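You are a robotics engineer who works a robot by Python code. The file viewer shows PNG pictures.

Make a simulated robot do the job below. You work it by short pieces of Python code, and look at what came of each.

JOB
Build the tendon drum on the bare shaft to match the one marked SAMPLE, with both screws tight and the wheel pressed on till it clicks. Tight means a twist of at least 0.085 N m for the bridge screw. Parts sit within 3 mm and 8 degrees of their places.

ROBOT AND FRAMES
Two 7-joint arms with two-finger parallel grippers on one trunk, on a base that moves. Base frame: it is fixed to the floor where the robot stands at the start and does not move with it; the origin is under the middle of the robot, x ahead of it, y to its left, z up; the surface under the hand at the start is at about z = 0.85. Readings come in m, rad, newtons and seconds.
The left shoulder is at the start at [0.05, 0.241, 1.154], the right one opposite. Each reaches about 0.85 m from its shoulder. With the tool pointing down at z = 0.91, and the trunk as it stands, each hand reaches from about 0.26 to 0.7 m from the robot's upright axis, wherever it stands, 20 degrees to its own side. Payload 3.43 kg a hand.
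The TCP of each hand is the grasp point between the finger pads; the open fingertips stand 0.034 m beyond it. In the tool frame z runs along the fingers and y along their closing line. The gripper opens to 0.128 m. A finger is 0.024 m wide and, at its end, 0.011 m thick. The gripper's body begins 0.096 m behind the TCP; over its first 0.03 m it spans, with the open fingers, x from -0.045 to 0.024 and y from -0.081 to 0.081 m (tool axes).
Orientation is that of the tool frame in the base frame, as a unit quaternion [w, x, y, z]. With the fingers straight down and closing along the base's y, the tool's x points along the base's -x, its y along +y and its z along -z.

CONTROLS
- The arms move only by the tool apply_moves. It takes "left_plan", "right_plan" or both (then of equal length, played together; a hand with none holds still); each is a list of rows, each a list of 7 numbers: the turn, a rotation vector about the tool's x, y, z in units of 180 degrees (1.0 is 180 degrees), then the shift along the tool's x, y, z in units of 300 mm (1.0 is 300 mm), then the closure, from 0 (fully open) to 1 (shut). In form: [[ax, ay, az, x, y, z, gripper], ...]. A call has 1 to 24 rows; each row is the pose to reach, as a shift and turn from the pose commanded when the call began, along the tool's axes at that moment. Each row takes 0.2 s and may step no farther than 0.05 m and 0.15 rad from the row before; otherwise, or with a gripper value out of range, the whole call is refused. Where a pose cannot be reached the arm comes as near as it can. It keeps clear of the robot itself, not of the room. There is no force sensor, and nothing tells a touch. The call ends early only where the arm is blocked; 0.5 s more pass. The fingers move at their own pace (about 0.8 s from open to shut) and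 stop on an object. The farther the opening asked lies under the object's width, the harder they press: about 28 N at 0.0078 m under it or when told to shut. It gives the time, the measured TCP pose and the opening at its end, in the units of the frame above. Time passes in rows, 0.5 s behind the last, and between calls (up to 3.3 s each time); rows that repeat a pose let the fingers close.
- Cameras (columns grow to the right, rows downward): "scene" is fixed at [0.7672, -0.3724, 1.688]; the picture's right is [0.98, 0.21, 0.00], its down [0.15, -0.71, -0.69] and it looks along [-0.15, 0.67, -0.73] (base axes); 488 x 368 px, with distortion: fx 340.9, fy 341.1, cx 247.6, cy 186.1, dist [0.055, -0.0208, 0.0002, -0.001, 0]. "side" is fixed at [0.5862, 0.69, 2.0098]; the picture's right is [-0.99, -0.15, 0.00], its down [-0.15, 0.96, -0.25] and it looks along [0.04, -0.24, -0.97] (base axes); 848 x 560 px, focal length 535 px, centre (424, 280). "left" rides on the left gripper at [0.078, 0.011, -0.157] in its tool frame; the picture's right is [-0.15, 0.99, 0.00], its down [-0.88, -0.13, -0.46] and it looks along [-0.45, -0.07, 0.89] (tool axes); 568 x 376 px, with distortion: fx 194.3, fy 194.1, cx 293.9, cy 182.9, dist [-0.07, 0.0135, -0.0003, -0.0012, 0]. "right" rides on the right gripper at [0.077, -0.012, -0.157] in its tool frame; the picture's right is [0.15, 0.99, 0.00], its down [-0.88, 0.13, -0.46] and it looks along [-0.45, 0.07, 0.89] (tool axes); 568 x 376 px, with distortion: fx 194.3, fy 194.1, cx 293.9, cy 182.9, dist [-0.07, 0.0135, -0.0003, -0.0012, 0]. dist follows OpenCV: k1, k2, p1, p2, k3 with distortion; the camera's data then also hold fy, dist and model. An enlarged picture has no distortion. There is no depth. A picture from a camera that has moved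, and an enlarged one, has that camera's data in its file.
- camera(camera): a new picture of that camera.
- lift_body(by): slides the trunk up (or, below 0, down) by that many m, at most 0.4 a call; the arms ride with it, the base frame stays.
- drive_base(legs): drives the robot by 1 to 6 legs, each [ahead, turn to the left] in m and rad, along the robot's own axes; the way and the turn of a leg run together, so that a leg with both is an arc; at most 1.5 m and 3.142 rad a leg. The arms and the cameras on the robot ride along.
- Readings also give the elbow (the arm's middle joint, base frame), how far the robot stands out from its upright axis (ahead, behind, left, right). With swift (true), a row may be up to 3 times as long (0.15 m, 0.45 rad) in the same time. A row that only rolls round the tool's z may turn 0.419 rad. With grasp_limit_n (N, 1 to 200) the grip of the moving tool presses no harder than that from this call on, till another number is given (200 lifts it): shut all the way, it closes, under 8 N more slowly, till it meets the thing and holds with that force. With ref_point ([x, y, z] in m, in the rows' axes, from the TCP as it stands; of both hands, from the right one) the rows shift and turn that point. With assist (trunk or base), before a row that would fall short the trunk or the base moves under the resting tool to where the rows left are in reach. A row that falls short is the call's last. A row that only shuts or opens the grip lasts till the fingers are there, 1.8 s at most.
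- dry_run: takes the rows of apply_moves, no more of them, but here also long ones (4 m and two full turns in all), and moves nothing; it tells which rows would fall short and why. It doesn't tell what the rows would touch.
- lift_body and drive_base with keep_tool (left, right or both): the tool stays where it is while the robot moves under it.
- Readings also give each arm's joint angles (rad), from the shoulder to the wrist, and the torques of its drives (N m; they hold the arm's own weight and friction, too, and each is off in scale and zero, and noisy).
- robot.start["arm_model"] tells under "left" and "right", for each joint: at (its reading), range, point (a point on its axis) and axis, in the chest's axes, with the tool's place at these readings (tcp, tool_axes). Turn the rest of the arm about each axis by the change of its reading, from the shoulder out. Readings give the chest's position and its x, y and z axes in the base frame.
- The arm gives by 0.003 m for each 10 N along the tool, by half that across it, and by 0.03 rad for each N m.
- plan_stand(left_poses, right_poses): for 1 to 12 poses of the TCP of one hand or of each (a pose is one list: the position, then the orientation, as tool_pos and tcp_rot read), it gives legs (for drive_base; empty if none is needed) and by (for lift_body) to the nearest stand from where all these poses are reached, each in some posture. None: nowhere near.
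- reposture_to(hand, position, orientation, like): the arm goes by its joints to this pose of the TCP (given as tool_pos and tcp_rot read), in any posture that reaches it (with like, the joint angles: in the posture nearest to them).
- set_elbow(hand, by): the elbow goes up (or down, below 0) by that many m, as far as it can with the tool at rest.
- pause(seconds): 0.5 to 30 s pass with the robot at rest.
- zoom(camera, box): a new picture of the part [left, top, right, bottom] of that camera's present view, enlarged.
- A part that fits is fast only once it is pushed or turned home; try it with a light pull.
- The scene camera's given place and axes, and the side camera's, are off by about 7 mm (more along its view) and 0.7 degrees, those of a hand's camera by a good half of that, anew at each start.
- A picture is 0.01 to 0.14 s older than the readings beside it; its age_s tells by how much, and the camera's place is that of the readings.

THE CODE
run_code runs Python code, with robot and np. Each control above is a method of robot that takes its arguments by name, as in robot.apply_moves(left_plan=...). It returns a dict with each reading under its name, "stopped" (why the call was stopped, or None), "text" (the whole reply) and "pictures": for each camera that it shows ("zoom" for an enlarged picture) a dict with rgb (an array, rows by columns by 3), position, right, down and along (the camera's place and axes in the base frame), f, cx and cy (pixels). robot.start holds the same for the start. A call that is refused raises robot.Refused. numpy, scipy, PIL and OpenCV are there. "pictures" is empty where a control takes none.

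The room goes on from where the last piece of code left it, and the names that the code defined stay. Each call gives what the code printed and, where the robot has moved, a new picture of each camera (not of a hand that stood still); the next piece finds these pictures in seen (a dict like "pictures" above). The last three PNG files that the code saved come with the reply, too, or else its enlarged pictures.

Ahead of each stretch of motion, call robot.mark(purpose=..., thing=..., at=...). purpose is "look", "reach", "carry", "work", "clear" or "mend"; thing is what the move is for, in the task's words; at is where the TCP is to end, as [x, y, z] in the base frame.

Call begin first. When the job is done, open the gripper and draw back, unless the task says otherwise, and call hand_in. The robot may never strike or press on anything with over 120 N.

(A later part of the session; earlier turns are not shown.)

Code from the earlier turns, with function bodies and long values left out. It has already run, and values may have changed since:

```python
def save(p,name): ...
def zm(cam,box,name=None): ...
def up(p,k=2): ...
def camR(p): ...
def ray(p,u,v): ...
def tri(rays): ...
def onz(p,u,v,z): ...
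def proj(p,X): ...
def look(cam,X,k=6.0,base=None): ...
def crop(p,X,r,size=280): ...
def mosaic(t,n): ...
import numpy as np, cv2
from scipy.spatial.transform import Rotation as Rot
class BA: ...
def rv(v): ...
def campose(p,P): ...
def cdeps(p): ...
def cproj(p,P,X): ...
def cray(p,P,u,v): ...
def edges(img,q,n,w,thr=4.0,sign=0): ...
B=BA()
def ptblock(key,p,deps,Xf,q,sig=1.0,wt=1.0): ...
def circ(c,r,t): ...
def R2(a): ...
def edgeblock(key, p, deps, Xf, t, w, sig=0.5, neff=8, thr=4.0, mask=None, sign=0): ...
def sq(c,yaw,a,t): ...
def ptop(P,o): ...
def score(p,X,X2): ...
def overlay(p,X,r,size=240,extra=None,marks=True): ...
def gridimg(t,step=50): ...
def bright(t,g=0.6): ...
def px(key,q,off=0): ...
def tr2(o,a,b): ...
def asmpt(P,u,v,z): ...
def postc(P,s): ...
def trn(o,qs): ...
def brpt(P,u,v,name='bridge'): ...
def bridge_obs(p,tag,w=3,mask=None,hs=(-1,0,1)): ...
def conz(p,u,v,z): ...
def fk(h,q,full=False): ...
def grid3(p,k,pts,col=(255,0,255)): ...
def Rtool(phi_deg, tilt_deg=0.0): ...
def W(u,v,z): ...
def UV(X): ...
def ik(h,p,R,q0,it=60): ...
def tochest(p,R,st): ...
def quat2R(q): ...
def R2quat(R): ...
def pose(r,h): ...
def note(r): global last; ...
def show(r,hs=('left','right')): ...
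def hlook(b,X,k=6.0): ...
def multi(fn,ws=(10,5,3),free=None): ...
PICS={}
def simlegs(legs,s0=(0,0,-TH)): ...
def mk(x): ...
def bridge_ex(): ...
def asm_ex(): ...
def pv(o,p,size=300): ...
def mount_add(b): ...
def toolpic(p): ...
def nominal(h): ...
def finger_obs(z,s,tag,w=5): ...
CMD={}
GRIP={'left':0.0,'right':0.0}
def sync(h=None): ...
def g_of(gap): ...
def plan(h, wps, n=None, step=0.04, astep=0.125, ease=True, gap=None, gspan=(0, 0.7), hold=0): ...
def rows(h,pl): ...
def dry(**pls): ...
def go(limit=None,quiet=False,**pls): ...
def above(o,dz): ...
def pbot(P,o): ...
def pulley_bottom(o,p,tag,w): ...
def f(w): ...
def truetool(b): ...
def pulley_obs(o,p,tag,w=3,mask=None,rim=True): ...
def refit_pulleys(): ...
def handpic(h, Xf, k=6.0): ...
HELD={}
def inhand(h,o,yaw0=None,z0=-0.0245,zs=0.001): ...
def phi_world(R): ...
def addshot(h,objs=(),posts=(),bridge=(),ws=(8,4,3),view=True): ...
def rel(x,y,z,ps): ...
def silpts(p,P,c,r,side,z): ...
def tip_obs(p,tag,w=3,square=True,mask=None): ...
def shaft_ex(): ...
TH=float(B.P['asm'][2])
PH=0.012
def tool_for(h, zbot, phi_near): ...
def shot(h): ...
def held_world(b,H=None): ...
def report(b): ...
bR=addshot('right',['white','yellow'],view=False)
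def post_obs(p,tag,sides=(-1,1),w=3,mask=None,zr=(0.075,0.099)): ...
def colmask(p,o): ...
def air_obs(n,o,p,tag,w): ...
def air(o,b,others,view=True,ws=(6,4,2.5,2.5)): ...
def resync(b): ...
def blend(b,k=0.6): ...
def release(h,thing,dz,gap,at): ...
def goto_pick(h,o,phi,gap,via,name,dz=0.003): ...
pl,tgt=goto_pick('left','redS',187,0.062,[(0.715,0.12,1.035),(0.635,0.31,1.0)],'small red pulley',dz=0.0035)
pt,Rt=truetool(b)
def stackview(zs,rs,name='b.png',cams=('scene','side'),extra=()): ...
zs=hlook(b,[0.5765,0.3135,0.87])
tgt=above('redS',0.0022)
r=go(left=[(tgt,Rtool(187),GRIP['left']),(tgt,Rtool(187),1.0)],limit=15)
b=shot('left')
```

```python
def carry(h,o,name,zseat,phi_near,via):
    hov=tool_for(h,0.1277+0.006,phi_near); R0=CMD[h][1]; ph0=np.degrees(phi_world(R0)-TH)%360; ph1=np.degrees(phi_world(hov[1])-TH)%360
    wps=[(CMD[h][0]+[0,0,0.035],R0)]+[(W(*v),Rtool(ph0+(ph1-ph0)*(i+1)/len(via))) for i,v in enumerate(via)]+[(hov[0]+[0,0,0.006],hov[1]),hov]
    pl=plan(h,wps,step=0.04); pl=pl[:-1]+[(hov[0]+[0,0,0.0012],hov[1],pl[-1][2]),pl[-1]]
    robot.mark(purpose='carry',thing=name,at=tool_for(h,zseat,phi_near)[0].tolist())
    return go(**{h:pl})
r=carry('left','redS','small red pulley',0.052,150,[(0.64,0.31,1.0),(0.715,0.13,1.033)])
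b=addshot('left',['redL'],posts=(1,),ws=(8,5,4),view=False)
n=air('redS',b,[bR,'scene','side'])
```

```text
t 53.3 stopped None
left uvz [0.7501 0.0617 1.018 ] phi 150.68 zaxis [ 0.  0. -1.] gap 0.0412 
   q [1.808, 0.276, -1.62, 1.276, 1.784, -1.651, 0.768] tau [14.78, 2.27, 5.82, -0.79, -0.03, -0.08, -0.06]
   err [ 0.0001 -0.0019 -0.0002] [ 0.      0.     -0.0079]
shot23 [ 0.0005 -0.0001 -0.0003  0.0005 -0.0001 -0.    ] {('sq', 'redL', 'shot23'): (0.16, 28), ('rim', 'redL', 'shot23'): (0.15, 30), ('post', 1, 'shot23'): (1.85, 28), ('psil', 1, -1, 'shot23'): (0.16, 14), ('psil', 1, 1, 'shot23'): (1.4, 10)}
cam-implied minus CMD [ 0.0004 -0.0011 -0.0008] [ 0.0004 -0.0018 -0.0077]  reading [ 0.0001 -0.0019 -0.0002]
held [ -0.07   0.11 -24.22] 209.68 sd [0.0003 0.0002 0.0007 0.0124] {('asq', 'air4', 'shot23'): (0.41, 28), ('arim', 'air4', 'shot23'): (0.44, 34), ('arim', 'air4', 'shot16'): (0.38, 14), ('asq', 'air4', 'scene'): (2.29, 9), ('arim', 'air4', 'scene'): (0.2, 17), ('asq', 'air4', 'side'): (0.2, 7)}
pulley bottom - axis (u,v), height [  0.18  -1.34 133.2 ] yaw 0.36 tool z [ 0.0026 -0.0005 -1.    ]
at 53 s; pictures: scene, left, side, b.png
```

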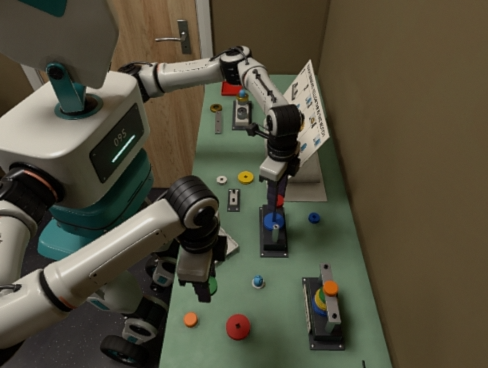

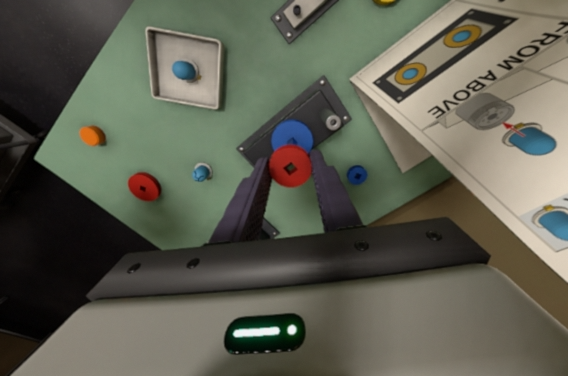

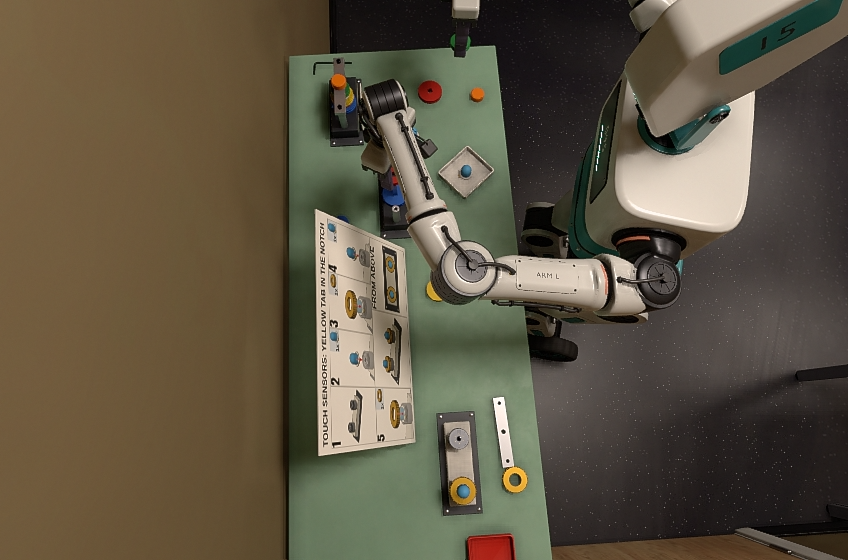

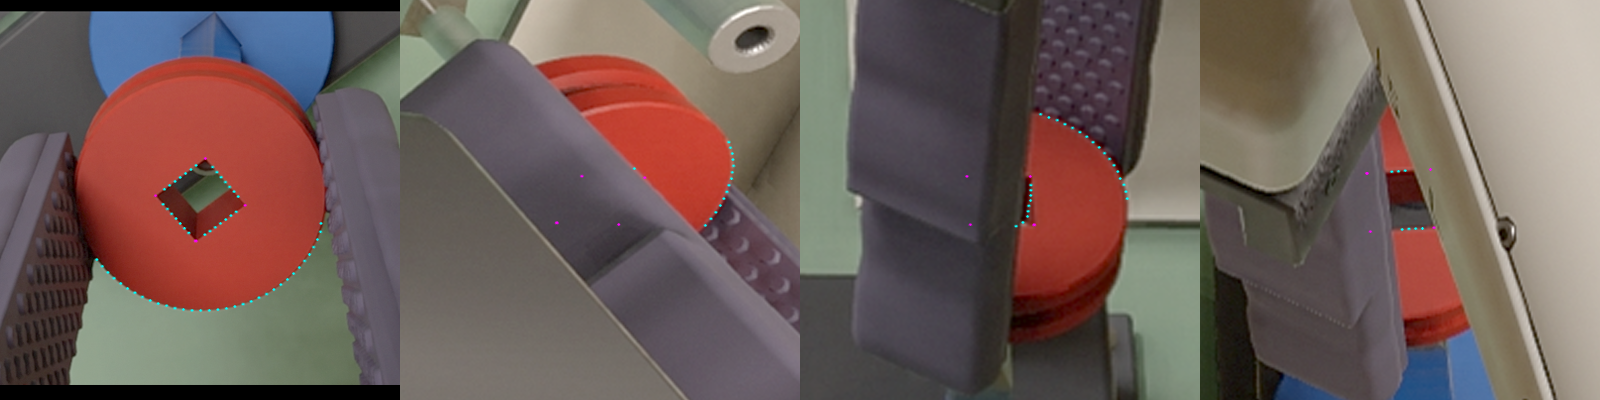

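```python
def drop_air_sq(n):
    for k in [k for k in B.blocks if k[1]==n and k[0]=='asq' and k[2] in('scene','side')]: B.blocks.pop(k)
def thread(h,phi,zs=(0.132,0.129,0.125,0.117,0.109,0.104,0.1015,0.0995,0.097,0.093,0.088)):
    return go(**{h:[(*tool_for(h,z,phi),1.0) for z in zs]})
blend(b,0.85)
r=thread('left',150)
b=addshot('left',['redL'],posts=(1,),ws=(8,5,4),view=False); report(b)
H0=HELD['left'].copy()
def rimcheck(b,o):
    c,yaw,_=held_world(b); ex=circ(c-[0,0,.0005],B.P[o][3],np.linspace(0,6.28,70))
    save(mosaic([overlay(dict(p,rgb=bright(p['rgb'])),c,0.033,500,extra=ex)[0] for p in[hlook(b,c,5),look('scene',c)]],2),'b.png')
rimcheck(b,'redS')
```

```text
t 55.8 stopped None
left uvz [0.7489 0.0637 0.971 ] phi 149.98 zaxis [-0.0007 -0.0019 -1.    ] gap 0.0412 
   q [1.749, 0.295, -1.67, 1.321, 1.747, -1.567, 0.775] tau [14.86, 2.75, 4.91, -0.47, -0.28, -0.71, -0.04]
   err [-0.0011 -0.     -0.0015] [ 0.002  -0.0003  0.0059]
shot24 [-0.0011 -0.0003  0.0003  0.0002  0.0001  0.0001] {('sq', 'redL', 'shot24'): (0.17, 28), ('rim', 'redL', 'shot24'): (0.17, 30), ('post', 1, 'shot24'): (2.39, 25), ('psil', 1, -1, 'shot24'): (0.77, 14), ('psil', 1, 1, 'shot24'): (0.87, 12)}
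cam-implied minus CMD [-0.0001  0.0004 -0.0005] [-0.0003 -0.0007  0.0039]  reading [-0.0011 -0.     -0.0015]
pulley bottom - axis (u,v), height [-0.03  0.39 87.44] yaw -0.23 tool z [ 0.0008 -0.0001 -1.    ]
at 56 s; pictures: scene, left, side, b.png
```

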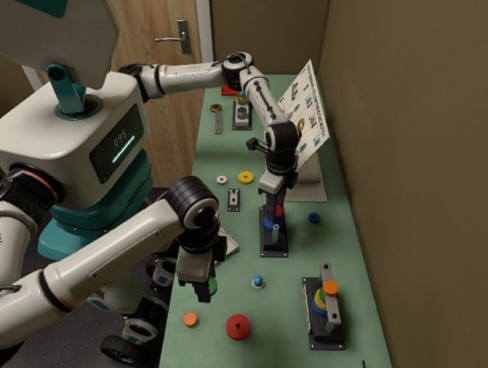

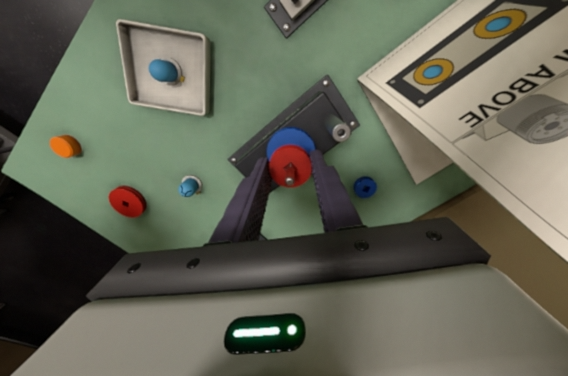

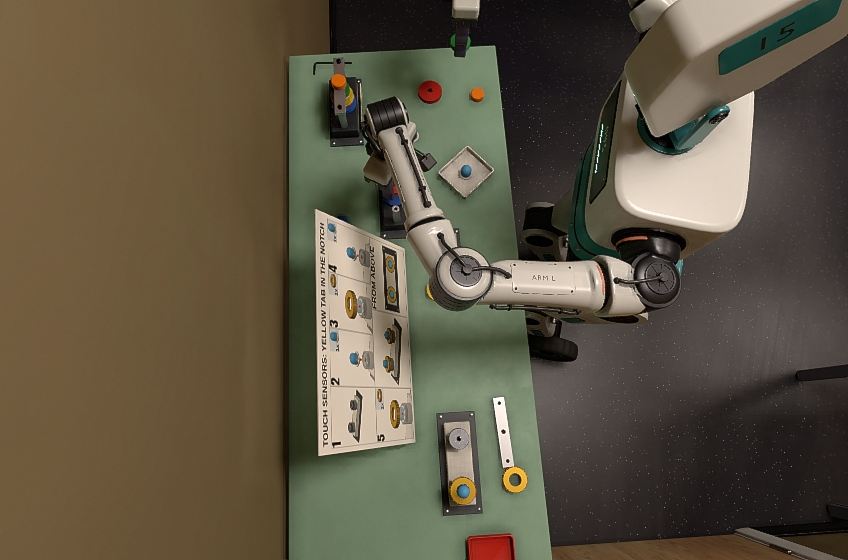

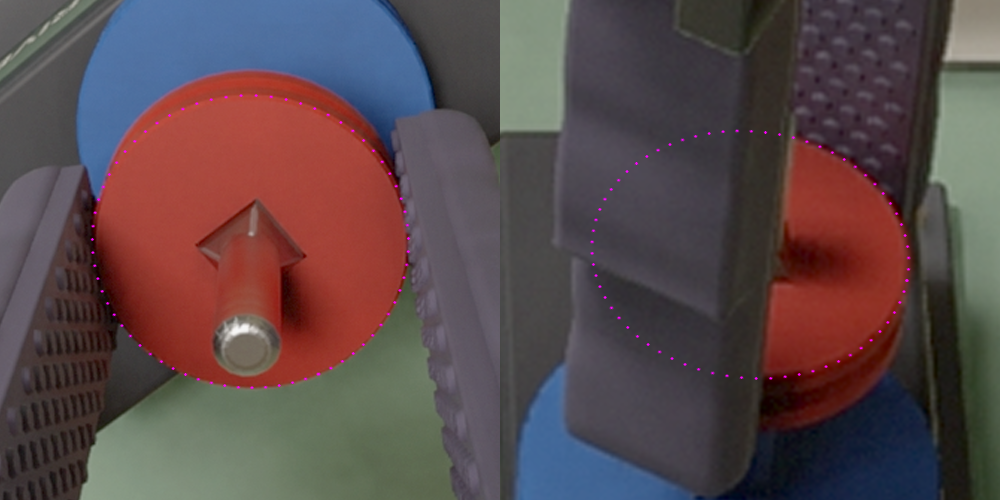

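```python
def seat(h,z1,phi,z0=0.088):
    d=z0-z1; fr=[0.2,0.5,0.78,0.93,1.0] if d>0.015 else [0.4,0.8,1.0]
    return go(**{h:[(*tool_for(h,z0-d*f,phi),1.0) for f in fr]})
r=seat('left',0.0517,150)
b=addshot('left',['redL'],posts=(1,),ws=(8,5,4),view=False); report(b); rimcheck(b,'redS')
```

```text
t 57.1 stopped None
left uvz [0.7497 0.0644 0.9367] phi 150.1 zaxis [ 0.003  -0.0033 -1.    ] gap 0.0412 
   q [1.689, 0.298, -1.689, 1.339, 1.698, -1.513, 0.785] tau [13.92, 2.22, 4.03, -0.98, -0.29, -0.86, -0.1]
   err [-0.0002  0.0006  0.0005] [ 0.0014 -0.0043  0.004 ]
shot25 [-0.001  -0.0003  0.0013 -0.0008  0.0005 -0.0007] {('sq', 'redL', 'shot25'): (0.23, 28), ('rim', 'redL', 'shot25'): (0.25, 30), ('post', 1, 'shot25'): (1.54, 23), ('psil', 1, -1, 'shot25'): (0.17, 14), ('psil', 1, 1, 'shot25'): (1.21, 13)}
cam-implied minus CMD [-0.0001  0.0001  0.0002] [-0.0004 -0.0033  0.0026]  reading [-0.0002  0.0006  0.0005]
pulley bottom - axis (u,v), height [ 0.05  0.1  51.84] yaw -0.15 tool z [ 0.0031 -0.0012 -1.    ]
at 57 s; pictures: scene, left, side, b.png
```

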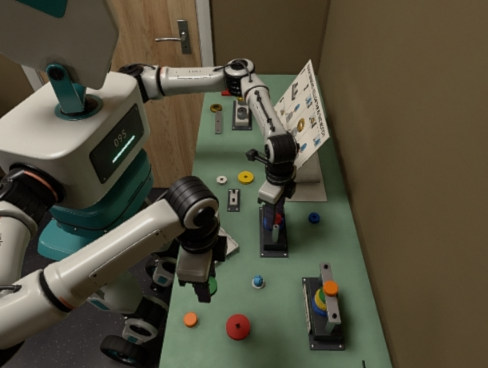

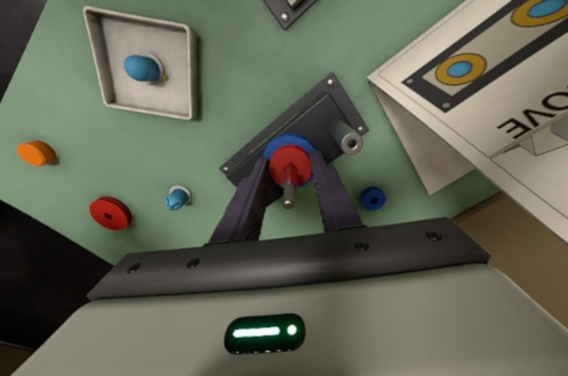

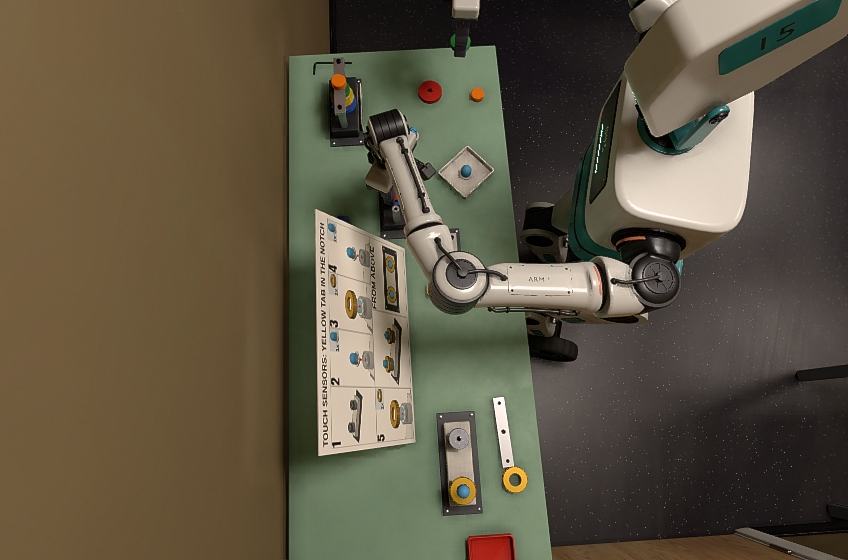

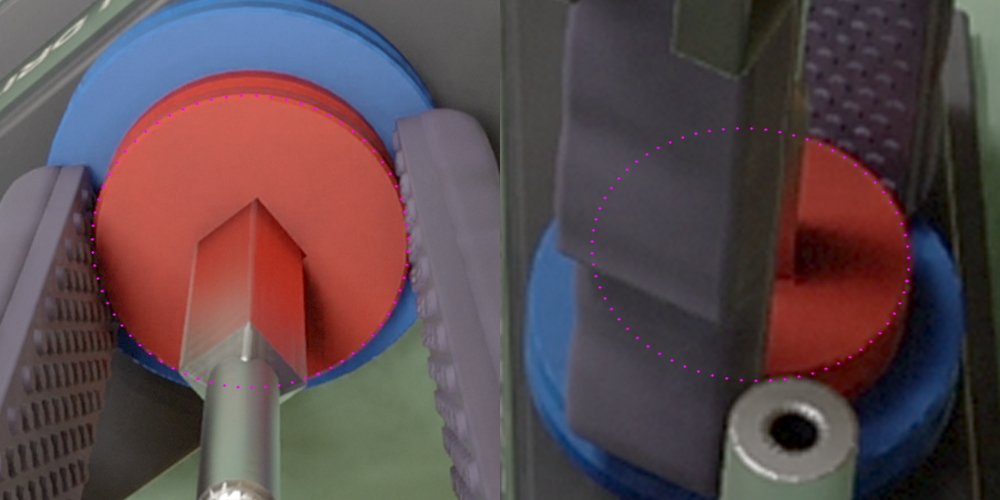

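```python
def goto_pick(h,o,phi,gap,via,dz=0.0025,zup=1.018):
    R0=CMD[h][1]; tgt=above(o,dz); R=Rtool(phi)
    up_=CMD[h][0].copy(); up_[2]=zup
    ph0=np.degrees(phi_world(R0)-TH)%360
    pl=plan(h,[(up_,R0)]+[(W(*v),Rtool(ph0+(phi-ph0)*(i+1)/(len(via)+0.3))) for i,v in enumerate(via)]+[(above(o,0.04),R),(above(o,dz+0.003),R)],gap=gap,gspan=(0.35,0.65),step=0.04)
    return pl+[(tgt,R,pl[-1][2])],tgt
r=release('left','small red pulley',0,0.053,[*CMD['left'][0][:2],1.018])
pl,tgt=goto_pick('left','yellow',205,0.072,[(0.715,0.13,1.03),(0.675,0.24,0.98)])
robot.mark(purpose='reach',thing='yellow pulley',at=tgt.tolist())
r=go(left=pl)
b=addshot('left',['yellow','white'],ws=(14,6,3),view=False)
pt,Rt=truetool(b); print('pulley in tool',Rt.T@(ptop(B.P,'yellow')-pt))
stackview([0.0525,0.0635],[.021,.021],extra=[bR])
```

```text
t 61.3 stopped None
left uvz [0.6683 0.2818 0.885 ] phi 204.79 zaxis [-0.0064  0.0033 -1.    ] gap 0.0714 
   q [1.717, 1.042, -1.855, 2.1, 1.56, -1.403, 1.758] tau [10.04, 1.1, 5.32, 0.84, -0.1, -0.11, -0.01]
   err [0.0007 0.0027 0.0001] [-0.0057  0.0044  0.0037]
shot26 [-0.0001 -0.      0.0003 -0.0005 -0.0011 -0.    ] {('sq', 'yellow', 'shot26'): (0.39, 28), ('rim', 'yellow', 'shot26'): (0.89, 30), ('sq', 'white', 'shot26'): (0.38, 28), ('rim', 'white', 'shot26'): (0.19, 30)}
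cam-implied minus CMD [ 0.0018  0.0019 -0.0006] [-0.0062  0.0025  0.0031]  reading [0.0007 0.0027 0.0001]
pulley in tool [ 0.0023 -0.001   0.0241]
at 61 s; pictures: scene, left, side, b.png
```

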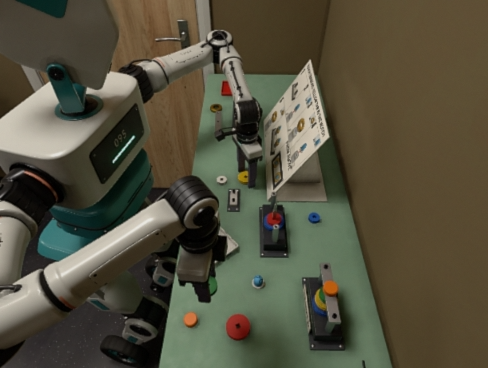

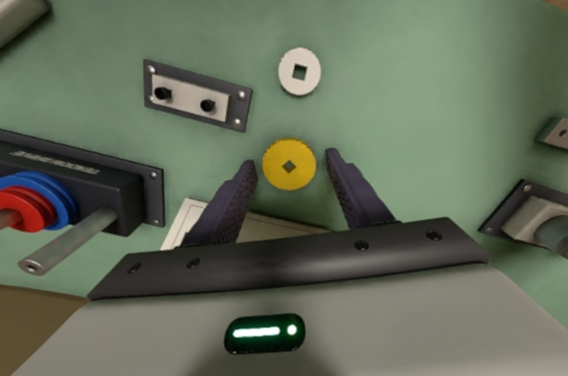

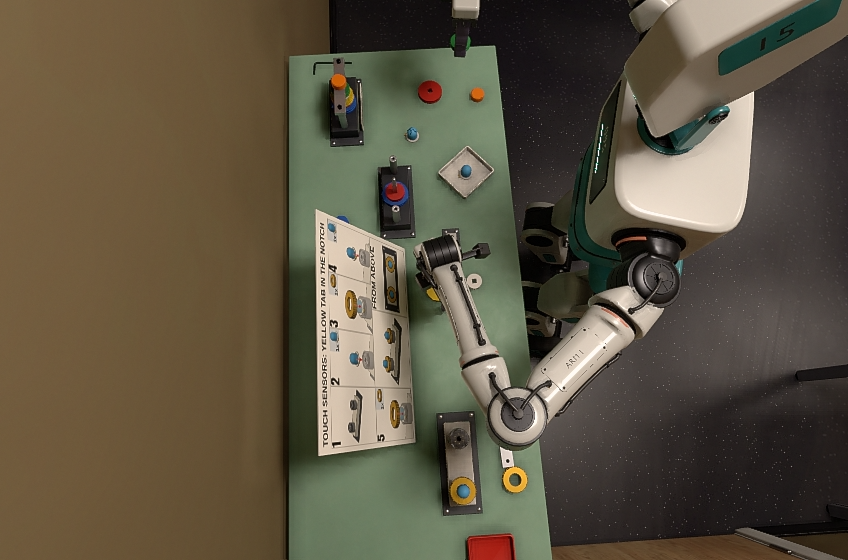

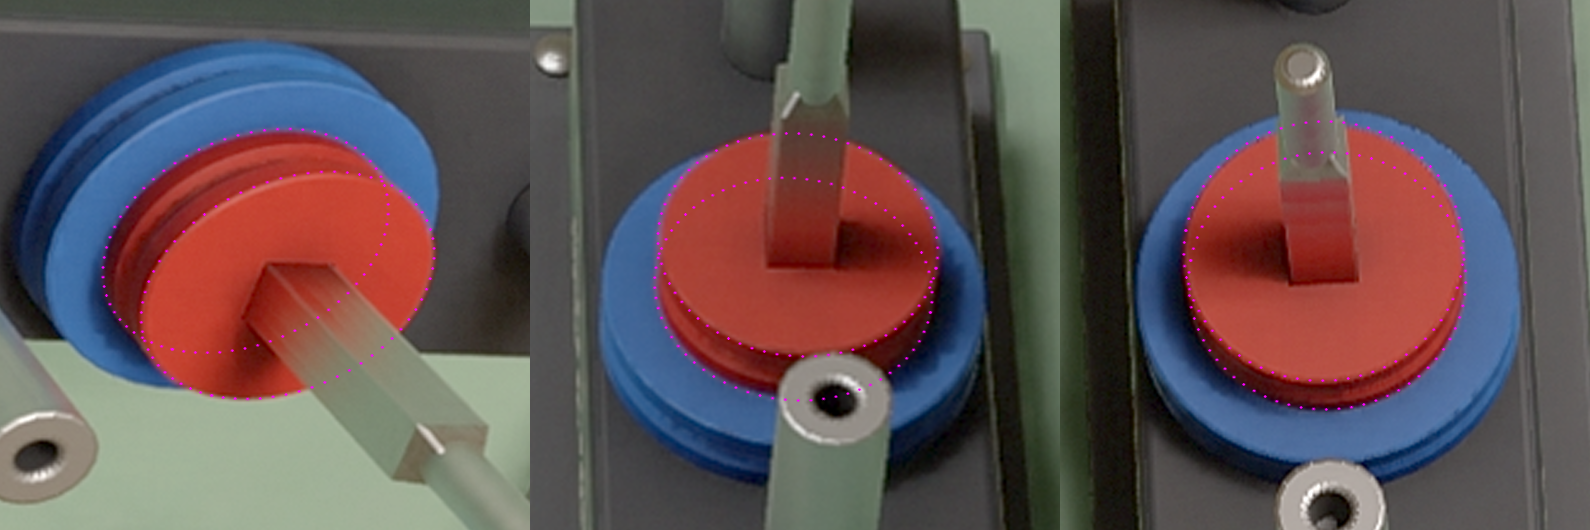

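```python
PICS['screws',b['shot']]=hlook(b,[0.5765,0.3135,0.87]); 
blend(b,0.5)
tgt=above('yellow',0.0024)
r=go(left=[(tgt,Rtool(205),GRIP['left']),(tgt,Rtool(205),1.0)],limit=15)
b=shot('left')
t1=inhand('left','yellow',yaw0=B.P['yellow'][2]-phi_world(CMD['left'][1]))
assert 0.049<r['left_finger_gap']<0.053
r=carry('left','yellow','yellow pulley',0.064,150,[(0.675,0.24,0.985),(0.715,0.13,1.033)])
b=addshot('left',['redL'],posts=(1,),ws=(8,5,4),view=False)
n=air('yellow',b,[bR,'scene','side']); drop_air_sq(n)
```

```text
t 63.0 stopped None
left uvz [0.6684 0.2785 0.8848] phi 204.68 zaxis [ 0.0064 -0.0033 -1.    ] gap 0.0506 
   q [1.716, 1.047, -1.852, 2.114, 1.548, -1.396, 1.77] tau [9.77, 0.65, 5.61, 0.67, -0.03, -0.08, -0.07]
   err [ 0.0008 -0.0007 -0.    ] [ 0.0057 -0.0044  0.0056]
held_yellow [  1.0652  -0.0304 -24.247 ] 212.9 [0.0002 0.0001 0.0004 0.0176] {('hs', 'yellow'): (0.18, 28), ('hr', 'yellow'): (0.37, 30)}
t 66.5 stopped None
left uvz [0.7497 0.0636 1.0178] phi 147.19 zaxis [ 0.0052  0.0022 -1.    ] gap 0.0506 
   q [1.826, 0.279, -1.639, 1.278, 1.801, -1.642, 0.703] tau [14.96, 2.17, 5.56, -0.68, -0.07, -0.06, 0.03]
   err [-0.001   0.0005 -0.0006] [-0.0047 -0.0032 -0.0017]
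shot28 [ 0.0014 -0.0003  0.0005  0.0001  0.0013 -0.0004] {('sq', 'redL', 'shot28'): (0.21, 28), ('rim', 'redL', 'shot28'): (0.16, 30), ('post', 1, 'shot28'): (1.61, 28), ('psil', 1, -1, 'shot28'): (0.19, 14), ('psil', 1, 1, 'shot28'): (2.11, 12)}
cam-implied minus CMD [0.0001 0.0004 0.001 ] [-0.0021 -0.0029 -0.0001]  reading [-0.001   0.0005 -0.0006]
held [  1.22   0.04 -24.1 ] 213.21 sd [0.0003 0.0002 0.0007 0.0138] {('asq', 'air5', 'shot28'): (0.4, 28), ('arim', 'air5', 'shot28'): (0.38, 34), ('arim', 'air5', 'shot16'): (0.52, 15), ('asq', 'air5', 'scene'): (0.73, 12), ('arim', 'air5', 'scene'): (0.31, 19), ('asq', 'air5', 'side'): (0.55, 20)}
pulley bottom - axis (u,v), height [ -0.07   0.53 134.94] yaw 0.31 tool z [ 0.0045  0.0003 -1.    ]
at 67 s; pictures: scene, left, side, b.png
```

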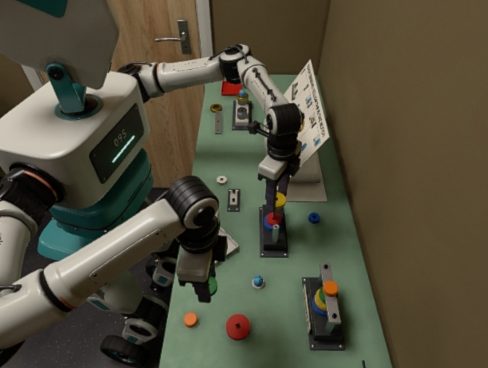

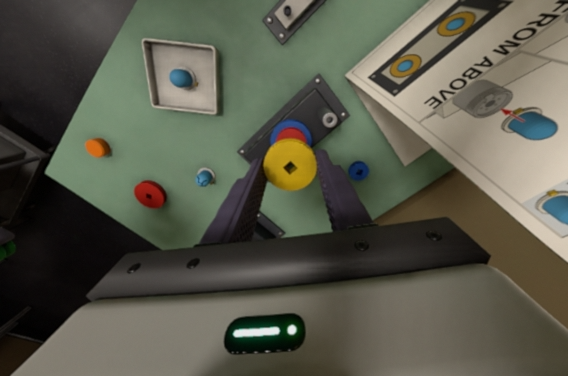

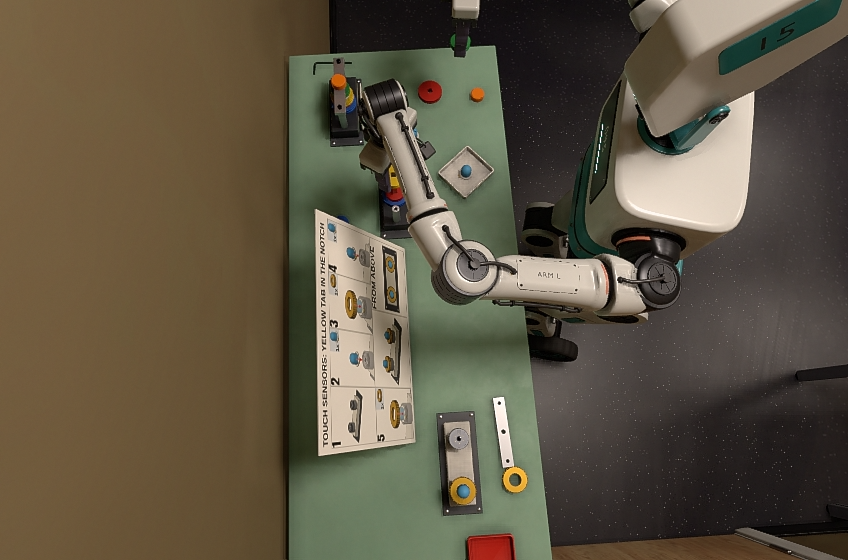

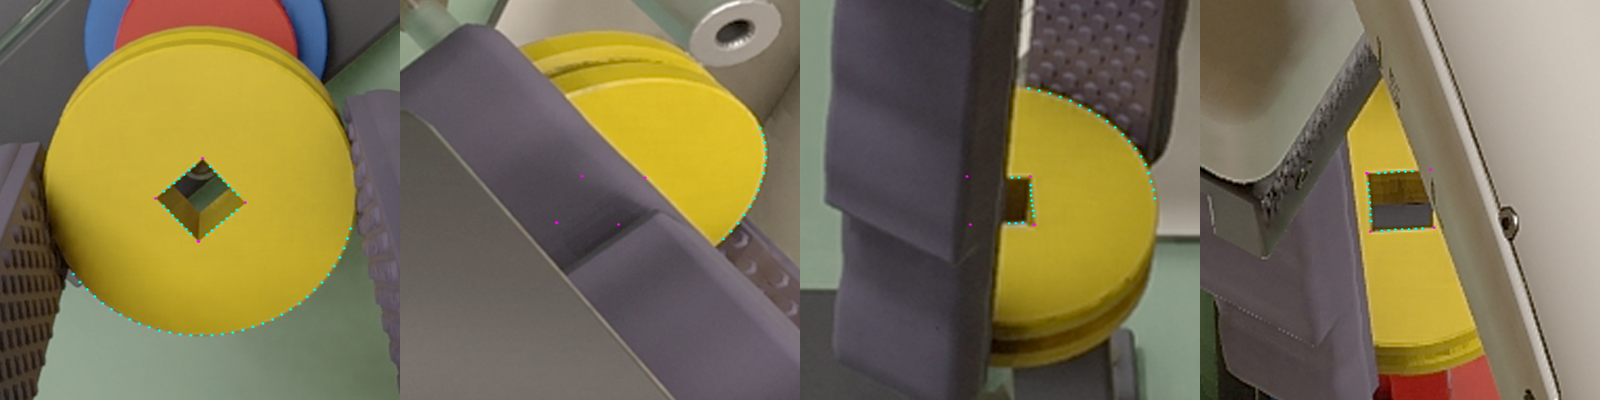

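```python
blend(b,0.8); HELD['left'][3]=np.radians(213.0)
r=thread('left',150)
b=addshot('left',['redL'],posts=(1,),ws=(8,5,4),view=False); report(b)
hb=held_world(b)[0][2]-PH-B.P['zt'][0]
if abs(hb-0.088)<0.002 and not r['stopped']:
    r=seat('left',0.0638,150)
    b=addshot('left',['redL'],posts=(1,),ws=(8,5,4),view=False); report(b)
rimcheck(b,'yellow')
```

```text
t 69.0 stopped None
left uvz [0.7494 0.0626 0.9714] phi 147.19 zaxis [ 0.0034  0.0029 -1.    ] gap 0.0506 
   q [1.752, 0.288, -1.681, 1.316, 1.751, -1.559, 0.721] tau [15.27, 2.26, 6.04, -0.42, -0.04, -0.03, 0.02]
   err [-0.0015 -0.0004 -0.0012] [-0.0043 -0.0012 -0.0034]
shot29 [ 0.001   0.0001 -0.0009  0.0008 -0.0001 -0.0001] {('sq', 'redL', 'shot29'): (0.21, 28), ('rim', 'redL', 'shot29'): (0.15, 30), ('post', 1, 'shot29'): (2.87, 27), ('psil', 1, -1, 'shot29'): (0.14, 14), ('psil', 1, 1, 'shot29'): (1.46, 13)}
cam-implied minus CMD [ 0.     -0.0002 -0.0007] [-0.0025 -0.0015 -0.0022]  reading [-0.0015 -0.0004 -0.0012]
pulley bottom - axis (u,v), height [ 0.19 -0.16 87.32] yaw 0.13 tool z [ 0.0026  0.0013 -1.    ]
t 70.2 stopped None
left uvz [0.7512 0.0624 0.9484] phi 146.61 zaxis [-0.0008 -0.0018 -1.    ] gap 0.0506 
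   q [1.71, 0.291, -1.693, 1.325, 1.721, -1.525, 0.717] tau [13.89, 1.5, 5.02, 0.12, 0.0, 0.3, -0.03]
   err [ 0.0004 -0.0006  0.    ] [ 0.002  -0.0004  0.0068]
shot30 [-0.0001  0.0005 -0.0019  0.0001 -0.      0.0002] {('sq', 'redL', 'shot30'): (0.18, 28), ('rim', 'redL', 'shot30'): (0.28, 30), ('post', 1, 'shot30'): (3.16, 26), ('psil', 1, -1, 'shot30'): (0.37, 14), ('psil', 1, 1, 'shot30'): (0.88, 14)}
cam-implied minus CMD [-0.0001 -0.0001  0.0001] [0.001  0.0007 0.0069]  reading [ 0.0004 -0.0006  0.    ]
pulley bottom - axis (u,v), height [-0.1  -0.16 63.88] yaw -0.4 tool z [-0.0011 -0.0004 -1.    ]
at 70 s; pictures: scene, left, side, b.png
```

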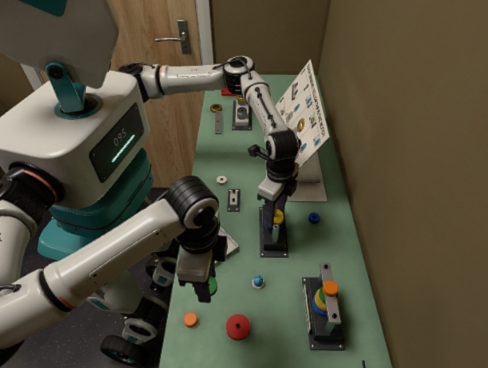

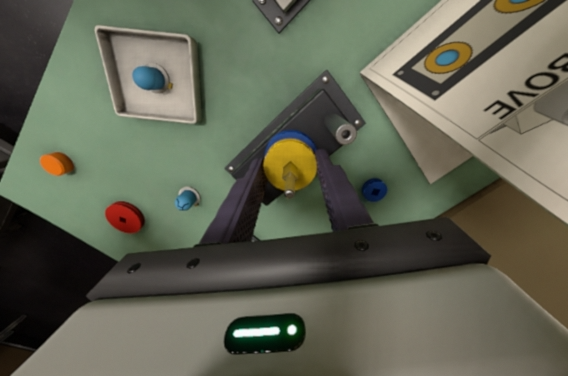

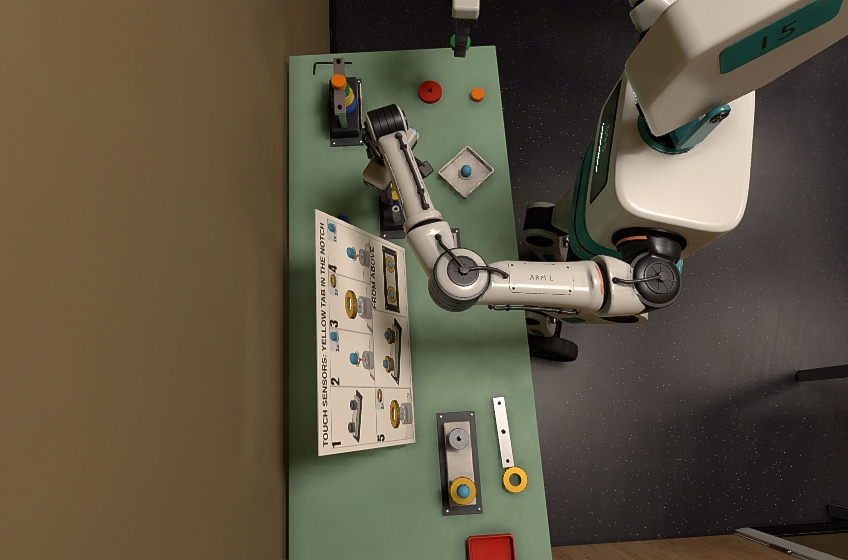

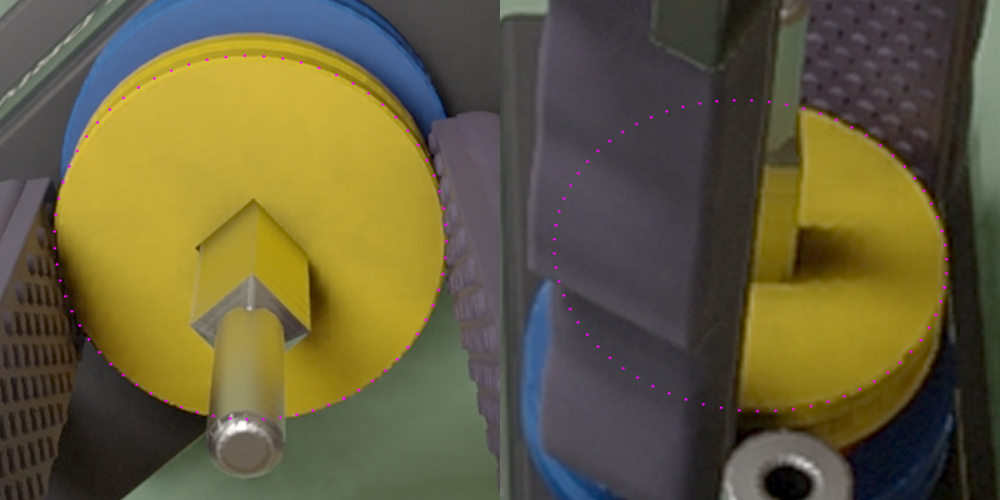

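```python
r=release('left','yellow pulley',0,0.062,[*CMD['left'][0][:2],1.018])
pl,tgt=goto_pick('left','white',152.4,0.054,[(0.705,0.12,1.03),(0.615,0.23,0.985)])
dry(left=pl)
robot.mark(purpose='reach',thing='white pulley',at=tgt.tolist())
r=go(left=pl)
b=addshot('left',['white'],ws=(14,6,3))
pt,Rt=truetool(b); print('pulley in tool',Rt.T@(ptop(B.P,'white')-pt))
stackview([0.0645,0.0755],[.026,.026],extra=[bR])
```

```text
15 rows: every row is in reach
t 74.3 stopped None
left uvz [0.5864 0.2667 0.8832] phi 152.19 zaxis [-0.0075  0.0027 -1.    ] gap 0.0539 
   q [1.696, 1.049, -1.834, 2.377, 1.508, -1.422, 1.119] tau [7.03, 0.08, 3.86, 0.58, -0.17, 0.31, 0.03]
   err [-0.0004  0.0011 -0.0018] [0.0011 0.0079 0.0037]
shot31 [-0.0001 -0.     -0.     -0.0002 -0.0003  0.0002] {('sq', 'white', 'shot31'): (0.23, 28), ('rim', 'white', 'shot31'): (0.56, 30)}
cam-implied minus CMD [ 0.0006  0.0015 -0.0008] [-0.0006  0.0049  0.0033]  reading [-0.0004  0.0011 -0.0018]
pulley in tool [-0.0003 -0.0016  0.024 ]
at 74 s; pictures: scene, left, side, a.png, b.png
```

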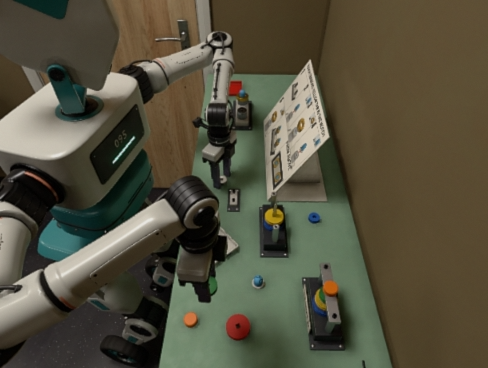

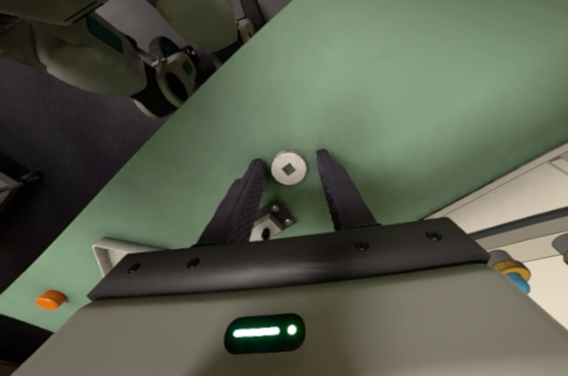

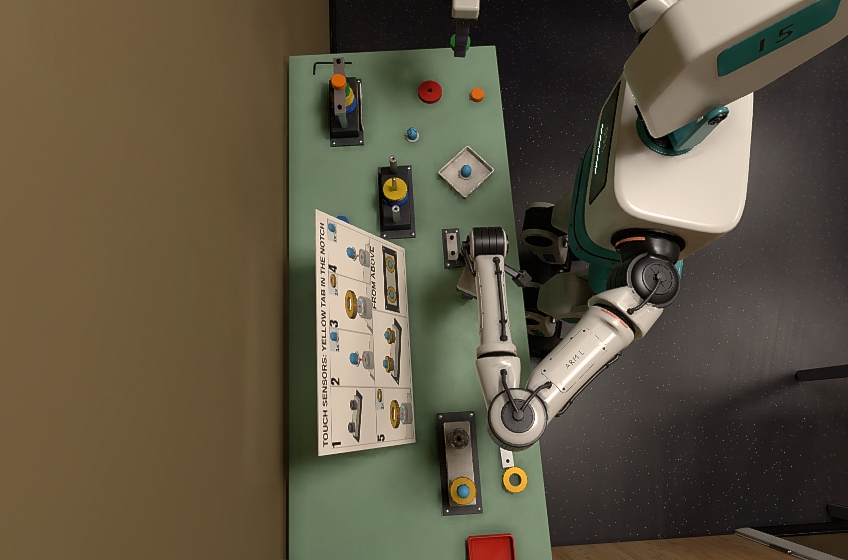

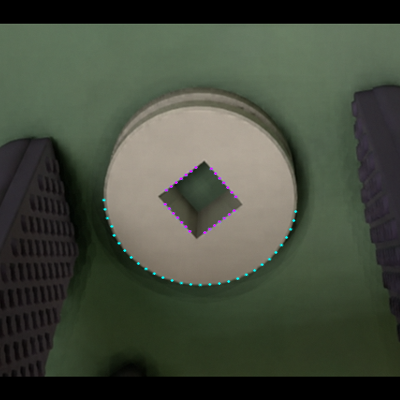

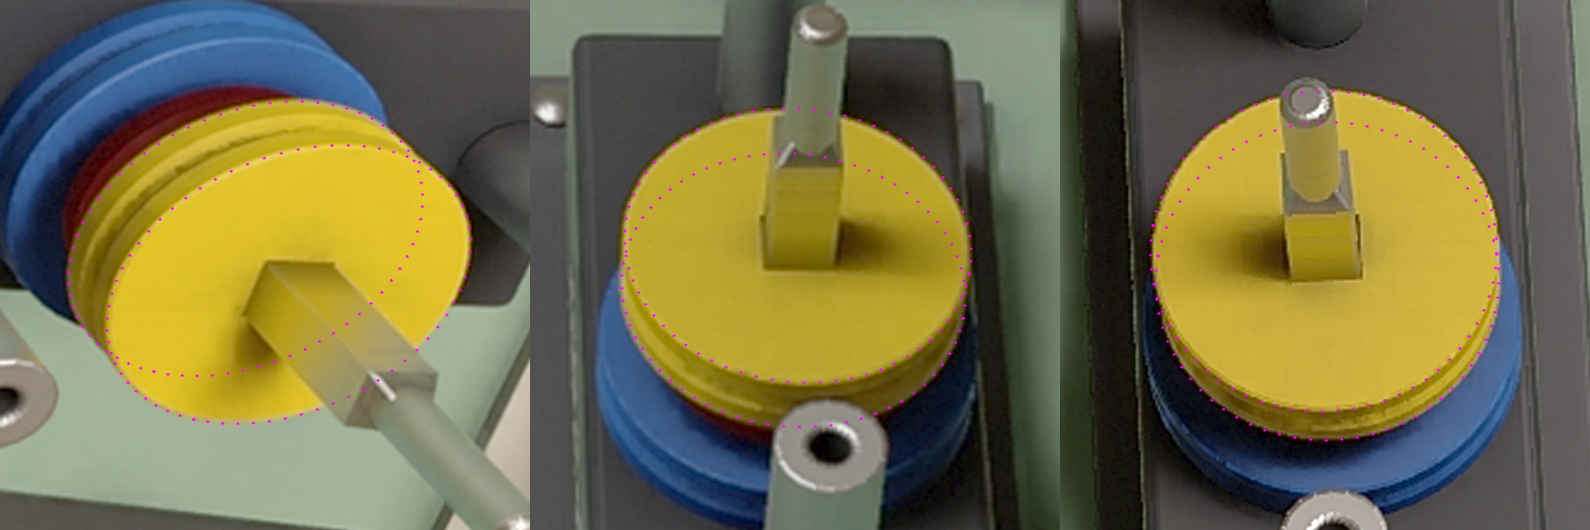

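```python
r=go(left=[(*CMD['left'],1.0)],limit=15)
b=shot('left')
t1=inhand('left','white',yaw0=B.P['white'][2]-phi_world(CMD['left'][1])); save(t1,'a.png')
assert 0.031<r['left_finger_gap']<0.035
r=carry('left','white','white pulley',0.076,150,[(0.615,0.23,0.985),(0.705,0.12,1.033)])
b=addshot('left',['redL'],posts=(1,),ws=(8,5,4),view=False)
n=air('white',b,[bR,'scene','side']); drop_air_sq(n)
```

```text
t 75.8 stopped None
left uvz [0.5859 0.2663 0.8846] phi 152.19 zaxis [ 0.  0. -1.] gap 0.0328 
   q [1.696, 1.049, -1.834, 2.382, 1.501, -1.419, 1.122] tau [7.26, 1.78, 3.36, 0.93, -0.14, -0.57, -0.05]
   err [-0.0009  0.0006 -0.0004] [0.     0.     0.0037]
held_white [  0.202   -0.0348 -23.5436] -149.31 [0.0002 0.0001 0.0004 0.0136] {('hs', 'white'): (0.27, 28), ('hr', 'white'): (0.34, 30)}
t 78.7 stopped None
left uvz [0.7484 0.0635 1.0175] phi 149.17 zaxis [-0.0045 -0.0004 -1.    ] gap 0.0328 
   q [1.822, 0.281, -1.635, 1.278, 1.803, -1.644, 0.735] tau [14.95, 2.57, 5.5, -0.68, -0.03, -0.08, -0.05]
   err [-0.0015  0.0001 -0.0002] [0.0026 0.0036 0.0025]
shot33 [-0.0013  0.0003  0.0003 -0.0005 -0.0013  0.0006] {('sq', 'redL', 'shot33'): (0.14, 28), ('rim', 'redL', 'shot33'): (0.17, 30), ('post', 1, 'shot33'): (2.04, 28), ('psil', 1, -1, 'shot33'): (0.31, 14), ('psil', 1, 1, 'shot33'): (1.85, 11)}
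cam-implied minus CMD [ 0.0002  0.0006 -0.0006] [0.0035 0.001  0.0047]  reading [-0.0015  0.0001 -0.0002]
held [ -0.     0.08 -24.1 ] -149.69 sd [0.0003 0.0002 0.0007 0.0128] {('asq', 'air6', 'shot33'): (0.82, 28), ('arim', 'air6', 'shot33'): (0.9, 24), ('arim', 'air6', 'shot16'): (0.36, 11), ('asq', 'air6', 'scene'): (2.08, 7), ('arim', 'air6', 'scene'): (0.57, 13), ('asq', 'air6', 'side'): (0.09, 4), ('arim', 'air6', 'side'): (0.05, 1)}
pulley bottom - axis (u,v), height [ -0.09   0.24 132.89] yaw -0.64 tool z [-0.0014 -0.0021 -1.    ]
at 79 s; pictures: scene, left, side, a.png, b.png
```

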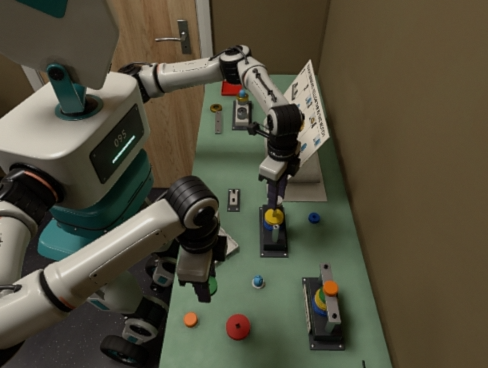

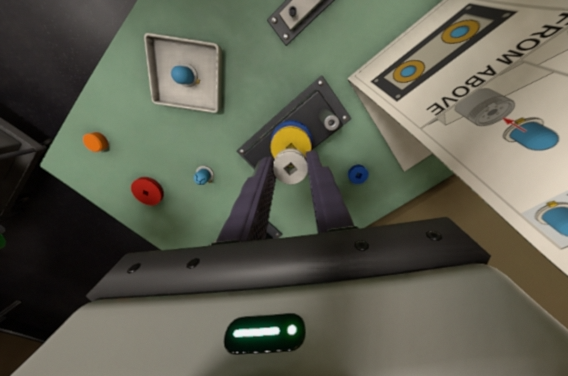

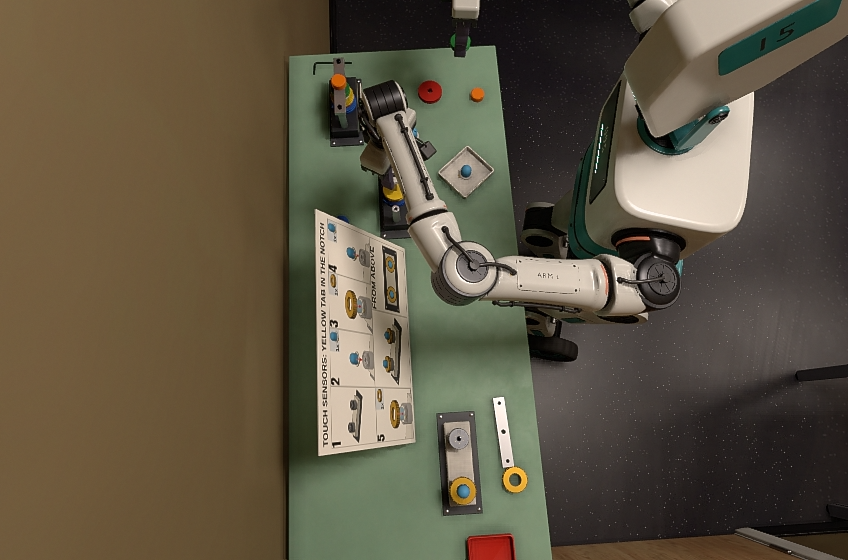

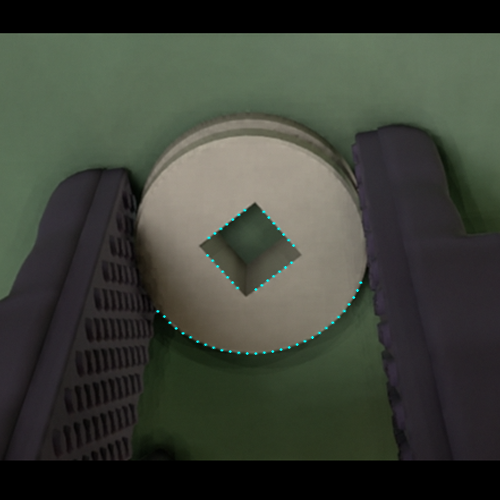

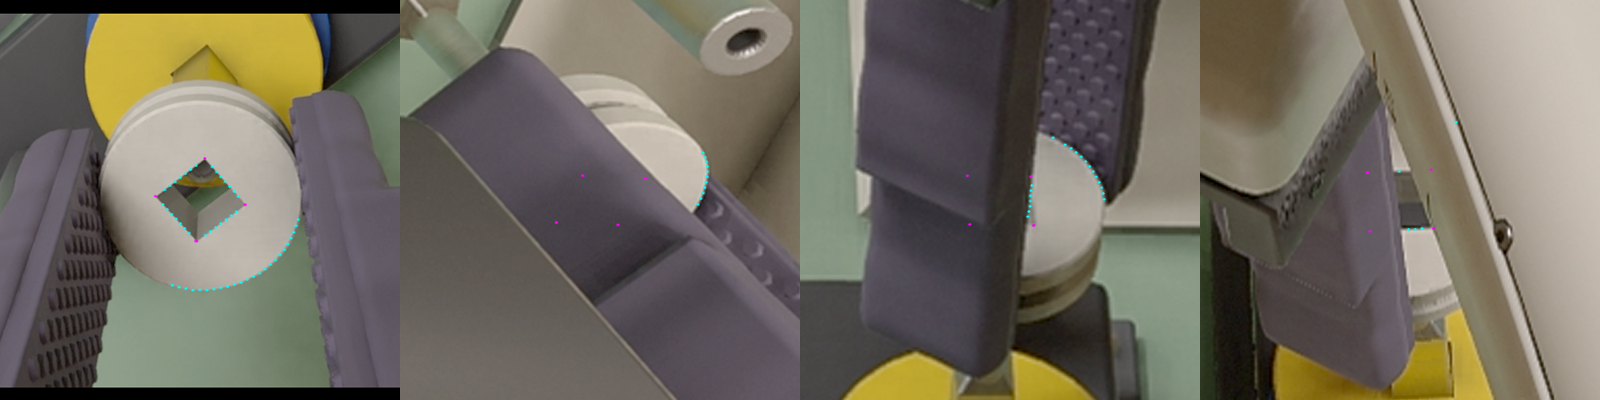

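```python
for k in [k for k in B.blocks if k[1]==n and k[2] in('scene','side')]: B.blocks.pop(k)
blend(b,0.7); HELD['left']=np.array([0.0001,0.00003,-0.0238,np.radians(-149.45)])
r=thread('left',150,zs=(0.131,0.127,0.120,0.111,0.1045,0.1015,0.0995,0.097,0.092,0.085,0.079,0.0762))
b=addshot('left',['redL'],posts=(1,),ws=(8,5,4),view=False); report(b)
rimcheck(b,'white')
```

```text
t 81.4 stopped None
left uvz [0.7493 0.064  0.96  ] phi 149.51 zaxis [-0.0033 -0.003  -1.    ] gap 0.0328 
   q [1.747, 0.293, -1.695, 1.323, 1.756, -1.541, 0.763] tau [15.39, 2.22, 5.61, -0.41, -0.03, -0.02, -0.02]
   err [-0.0007  0.0004 -0.0003] [ 0.0043  0.0013 -0.0011]
shot34 [ 0.      0.0001 -0.0014 -0.0001  0.0001 -0.0001] {('sq', 'redL', 'shot34'): (0.18, 28), ('rim', 'redL', 'shot34'): (0.21, 30), ('post', 1, 'shot34'): (2.21, 26), ('psil', 1, -1, 'shot34'): (0.5, 14), ('psil', 1, 1, 'shot34'): (0.76, 14)}
cam-implied minus CMD [ 0.0005  0.0003 -0.0004] [ 0.0047  0.0025 -0.0021]  reading [-0.0007  0.0004 -0.0003]
pulley bottom - axis (u,v), height [ 0.35  0.22 75.74] yaw 0.12 tool z [-0.0045 -0.0028 -1.    ]
at 81 s; pictures: scene, left, side, b.png
```

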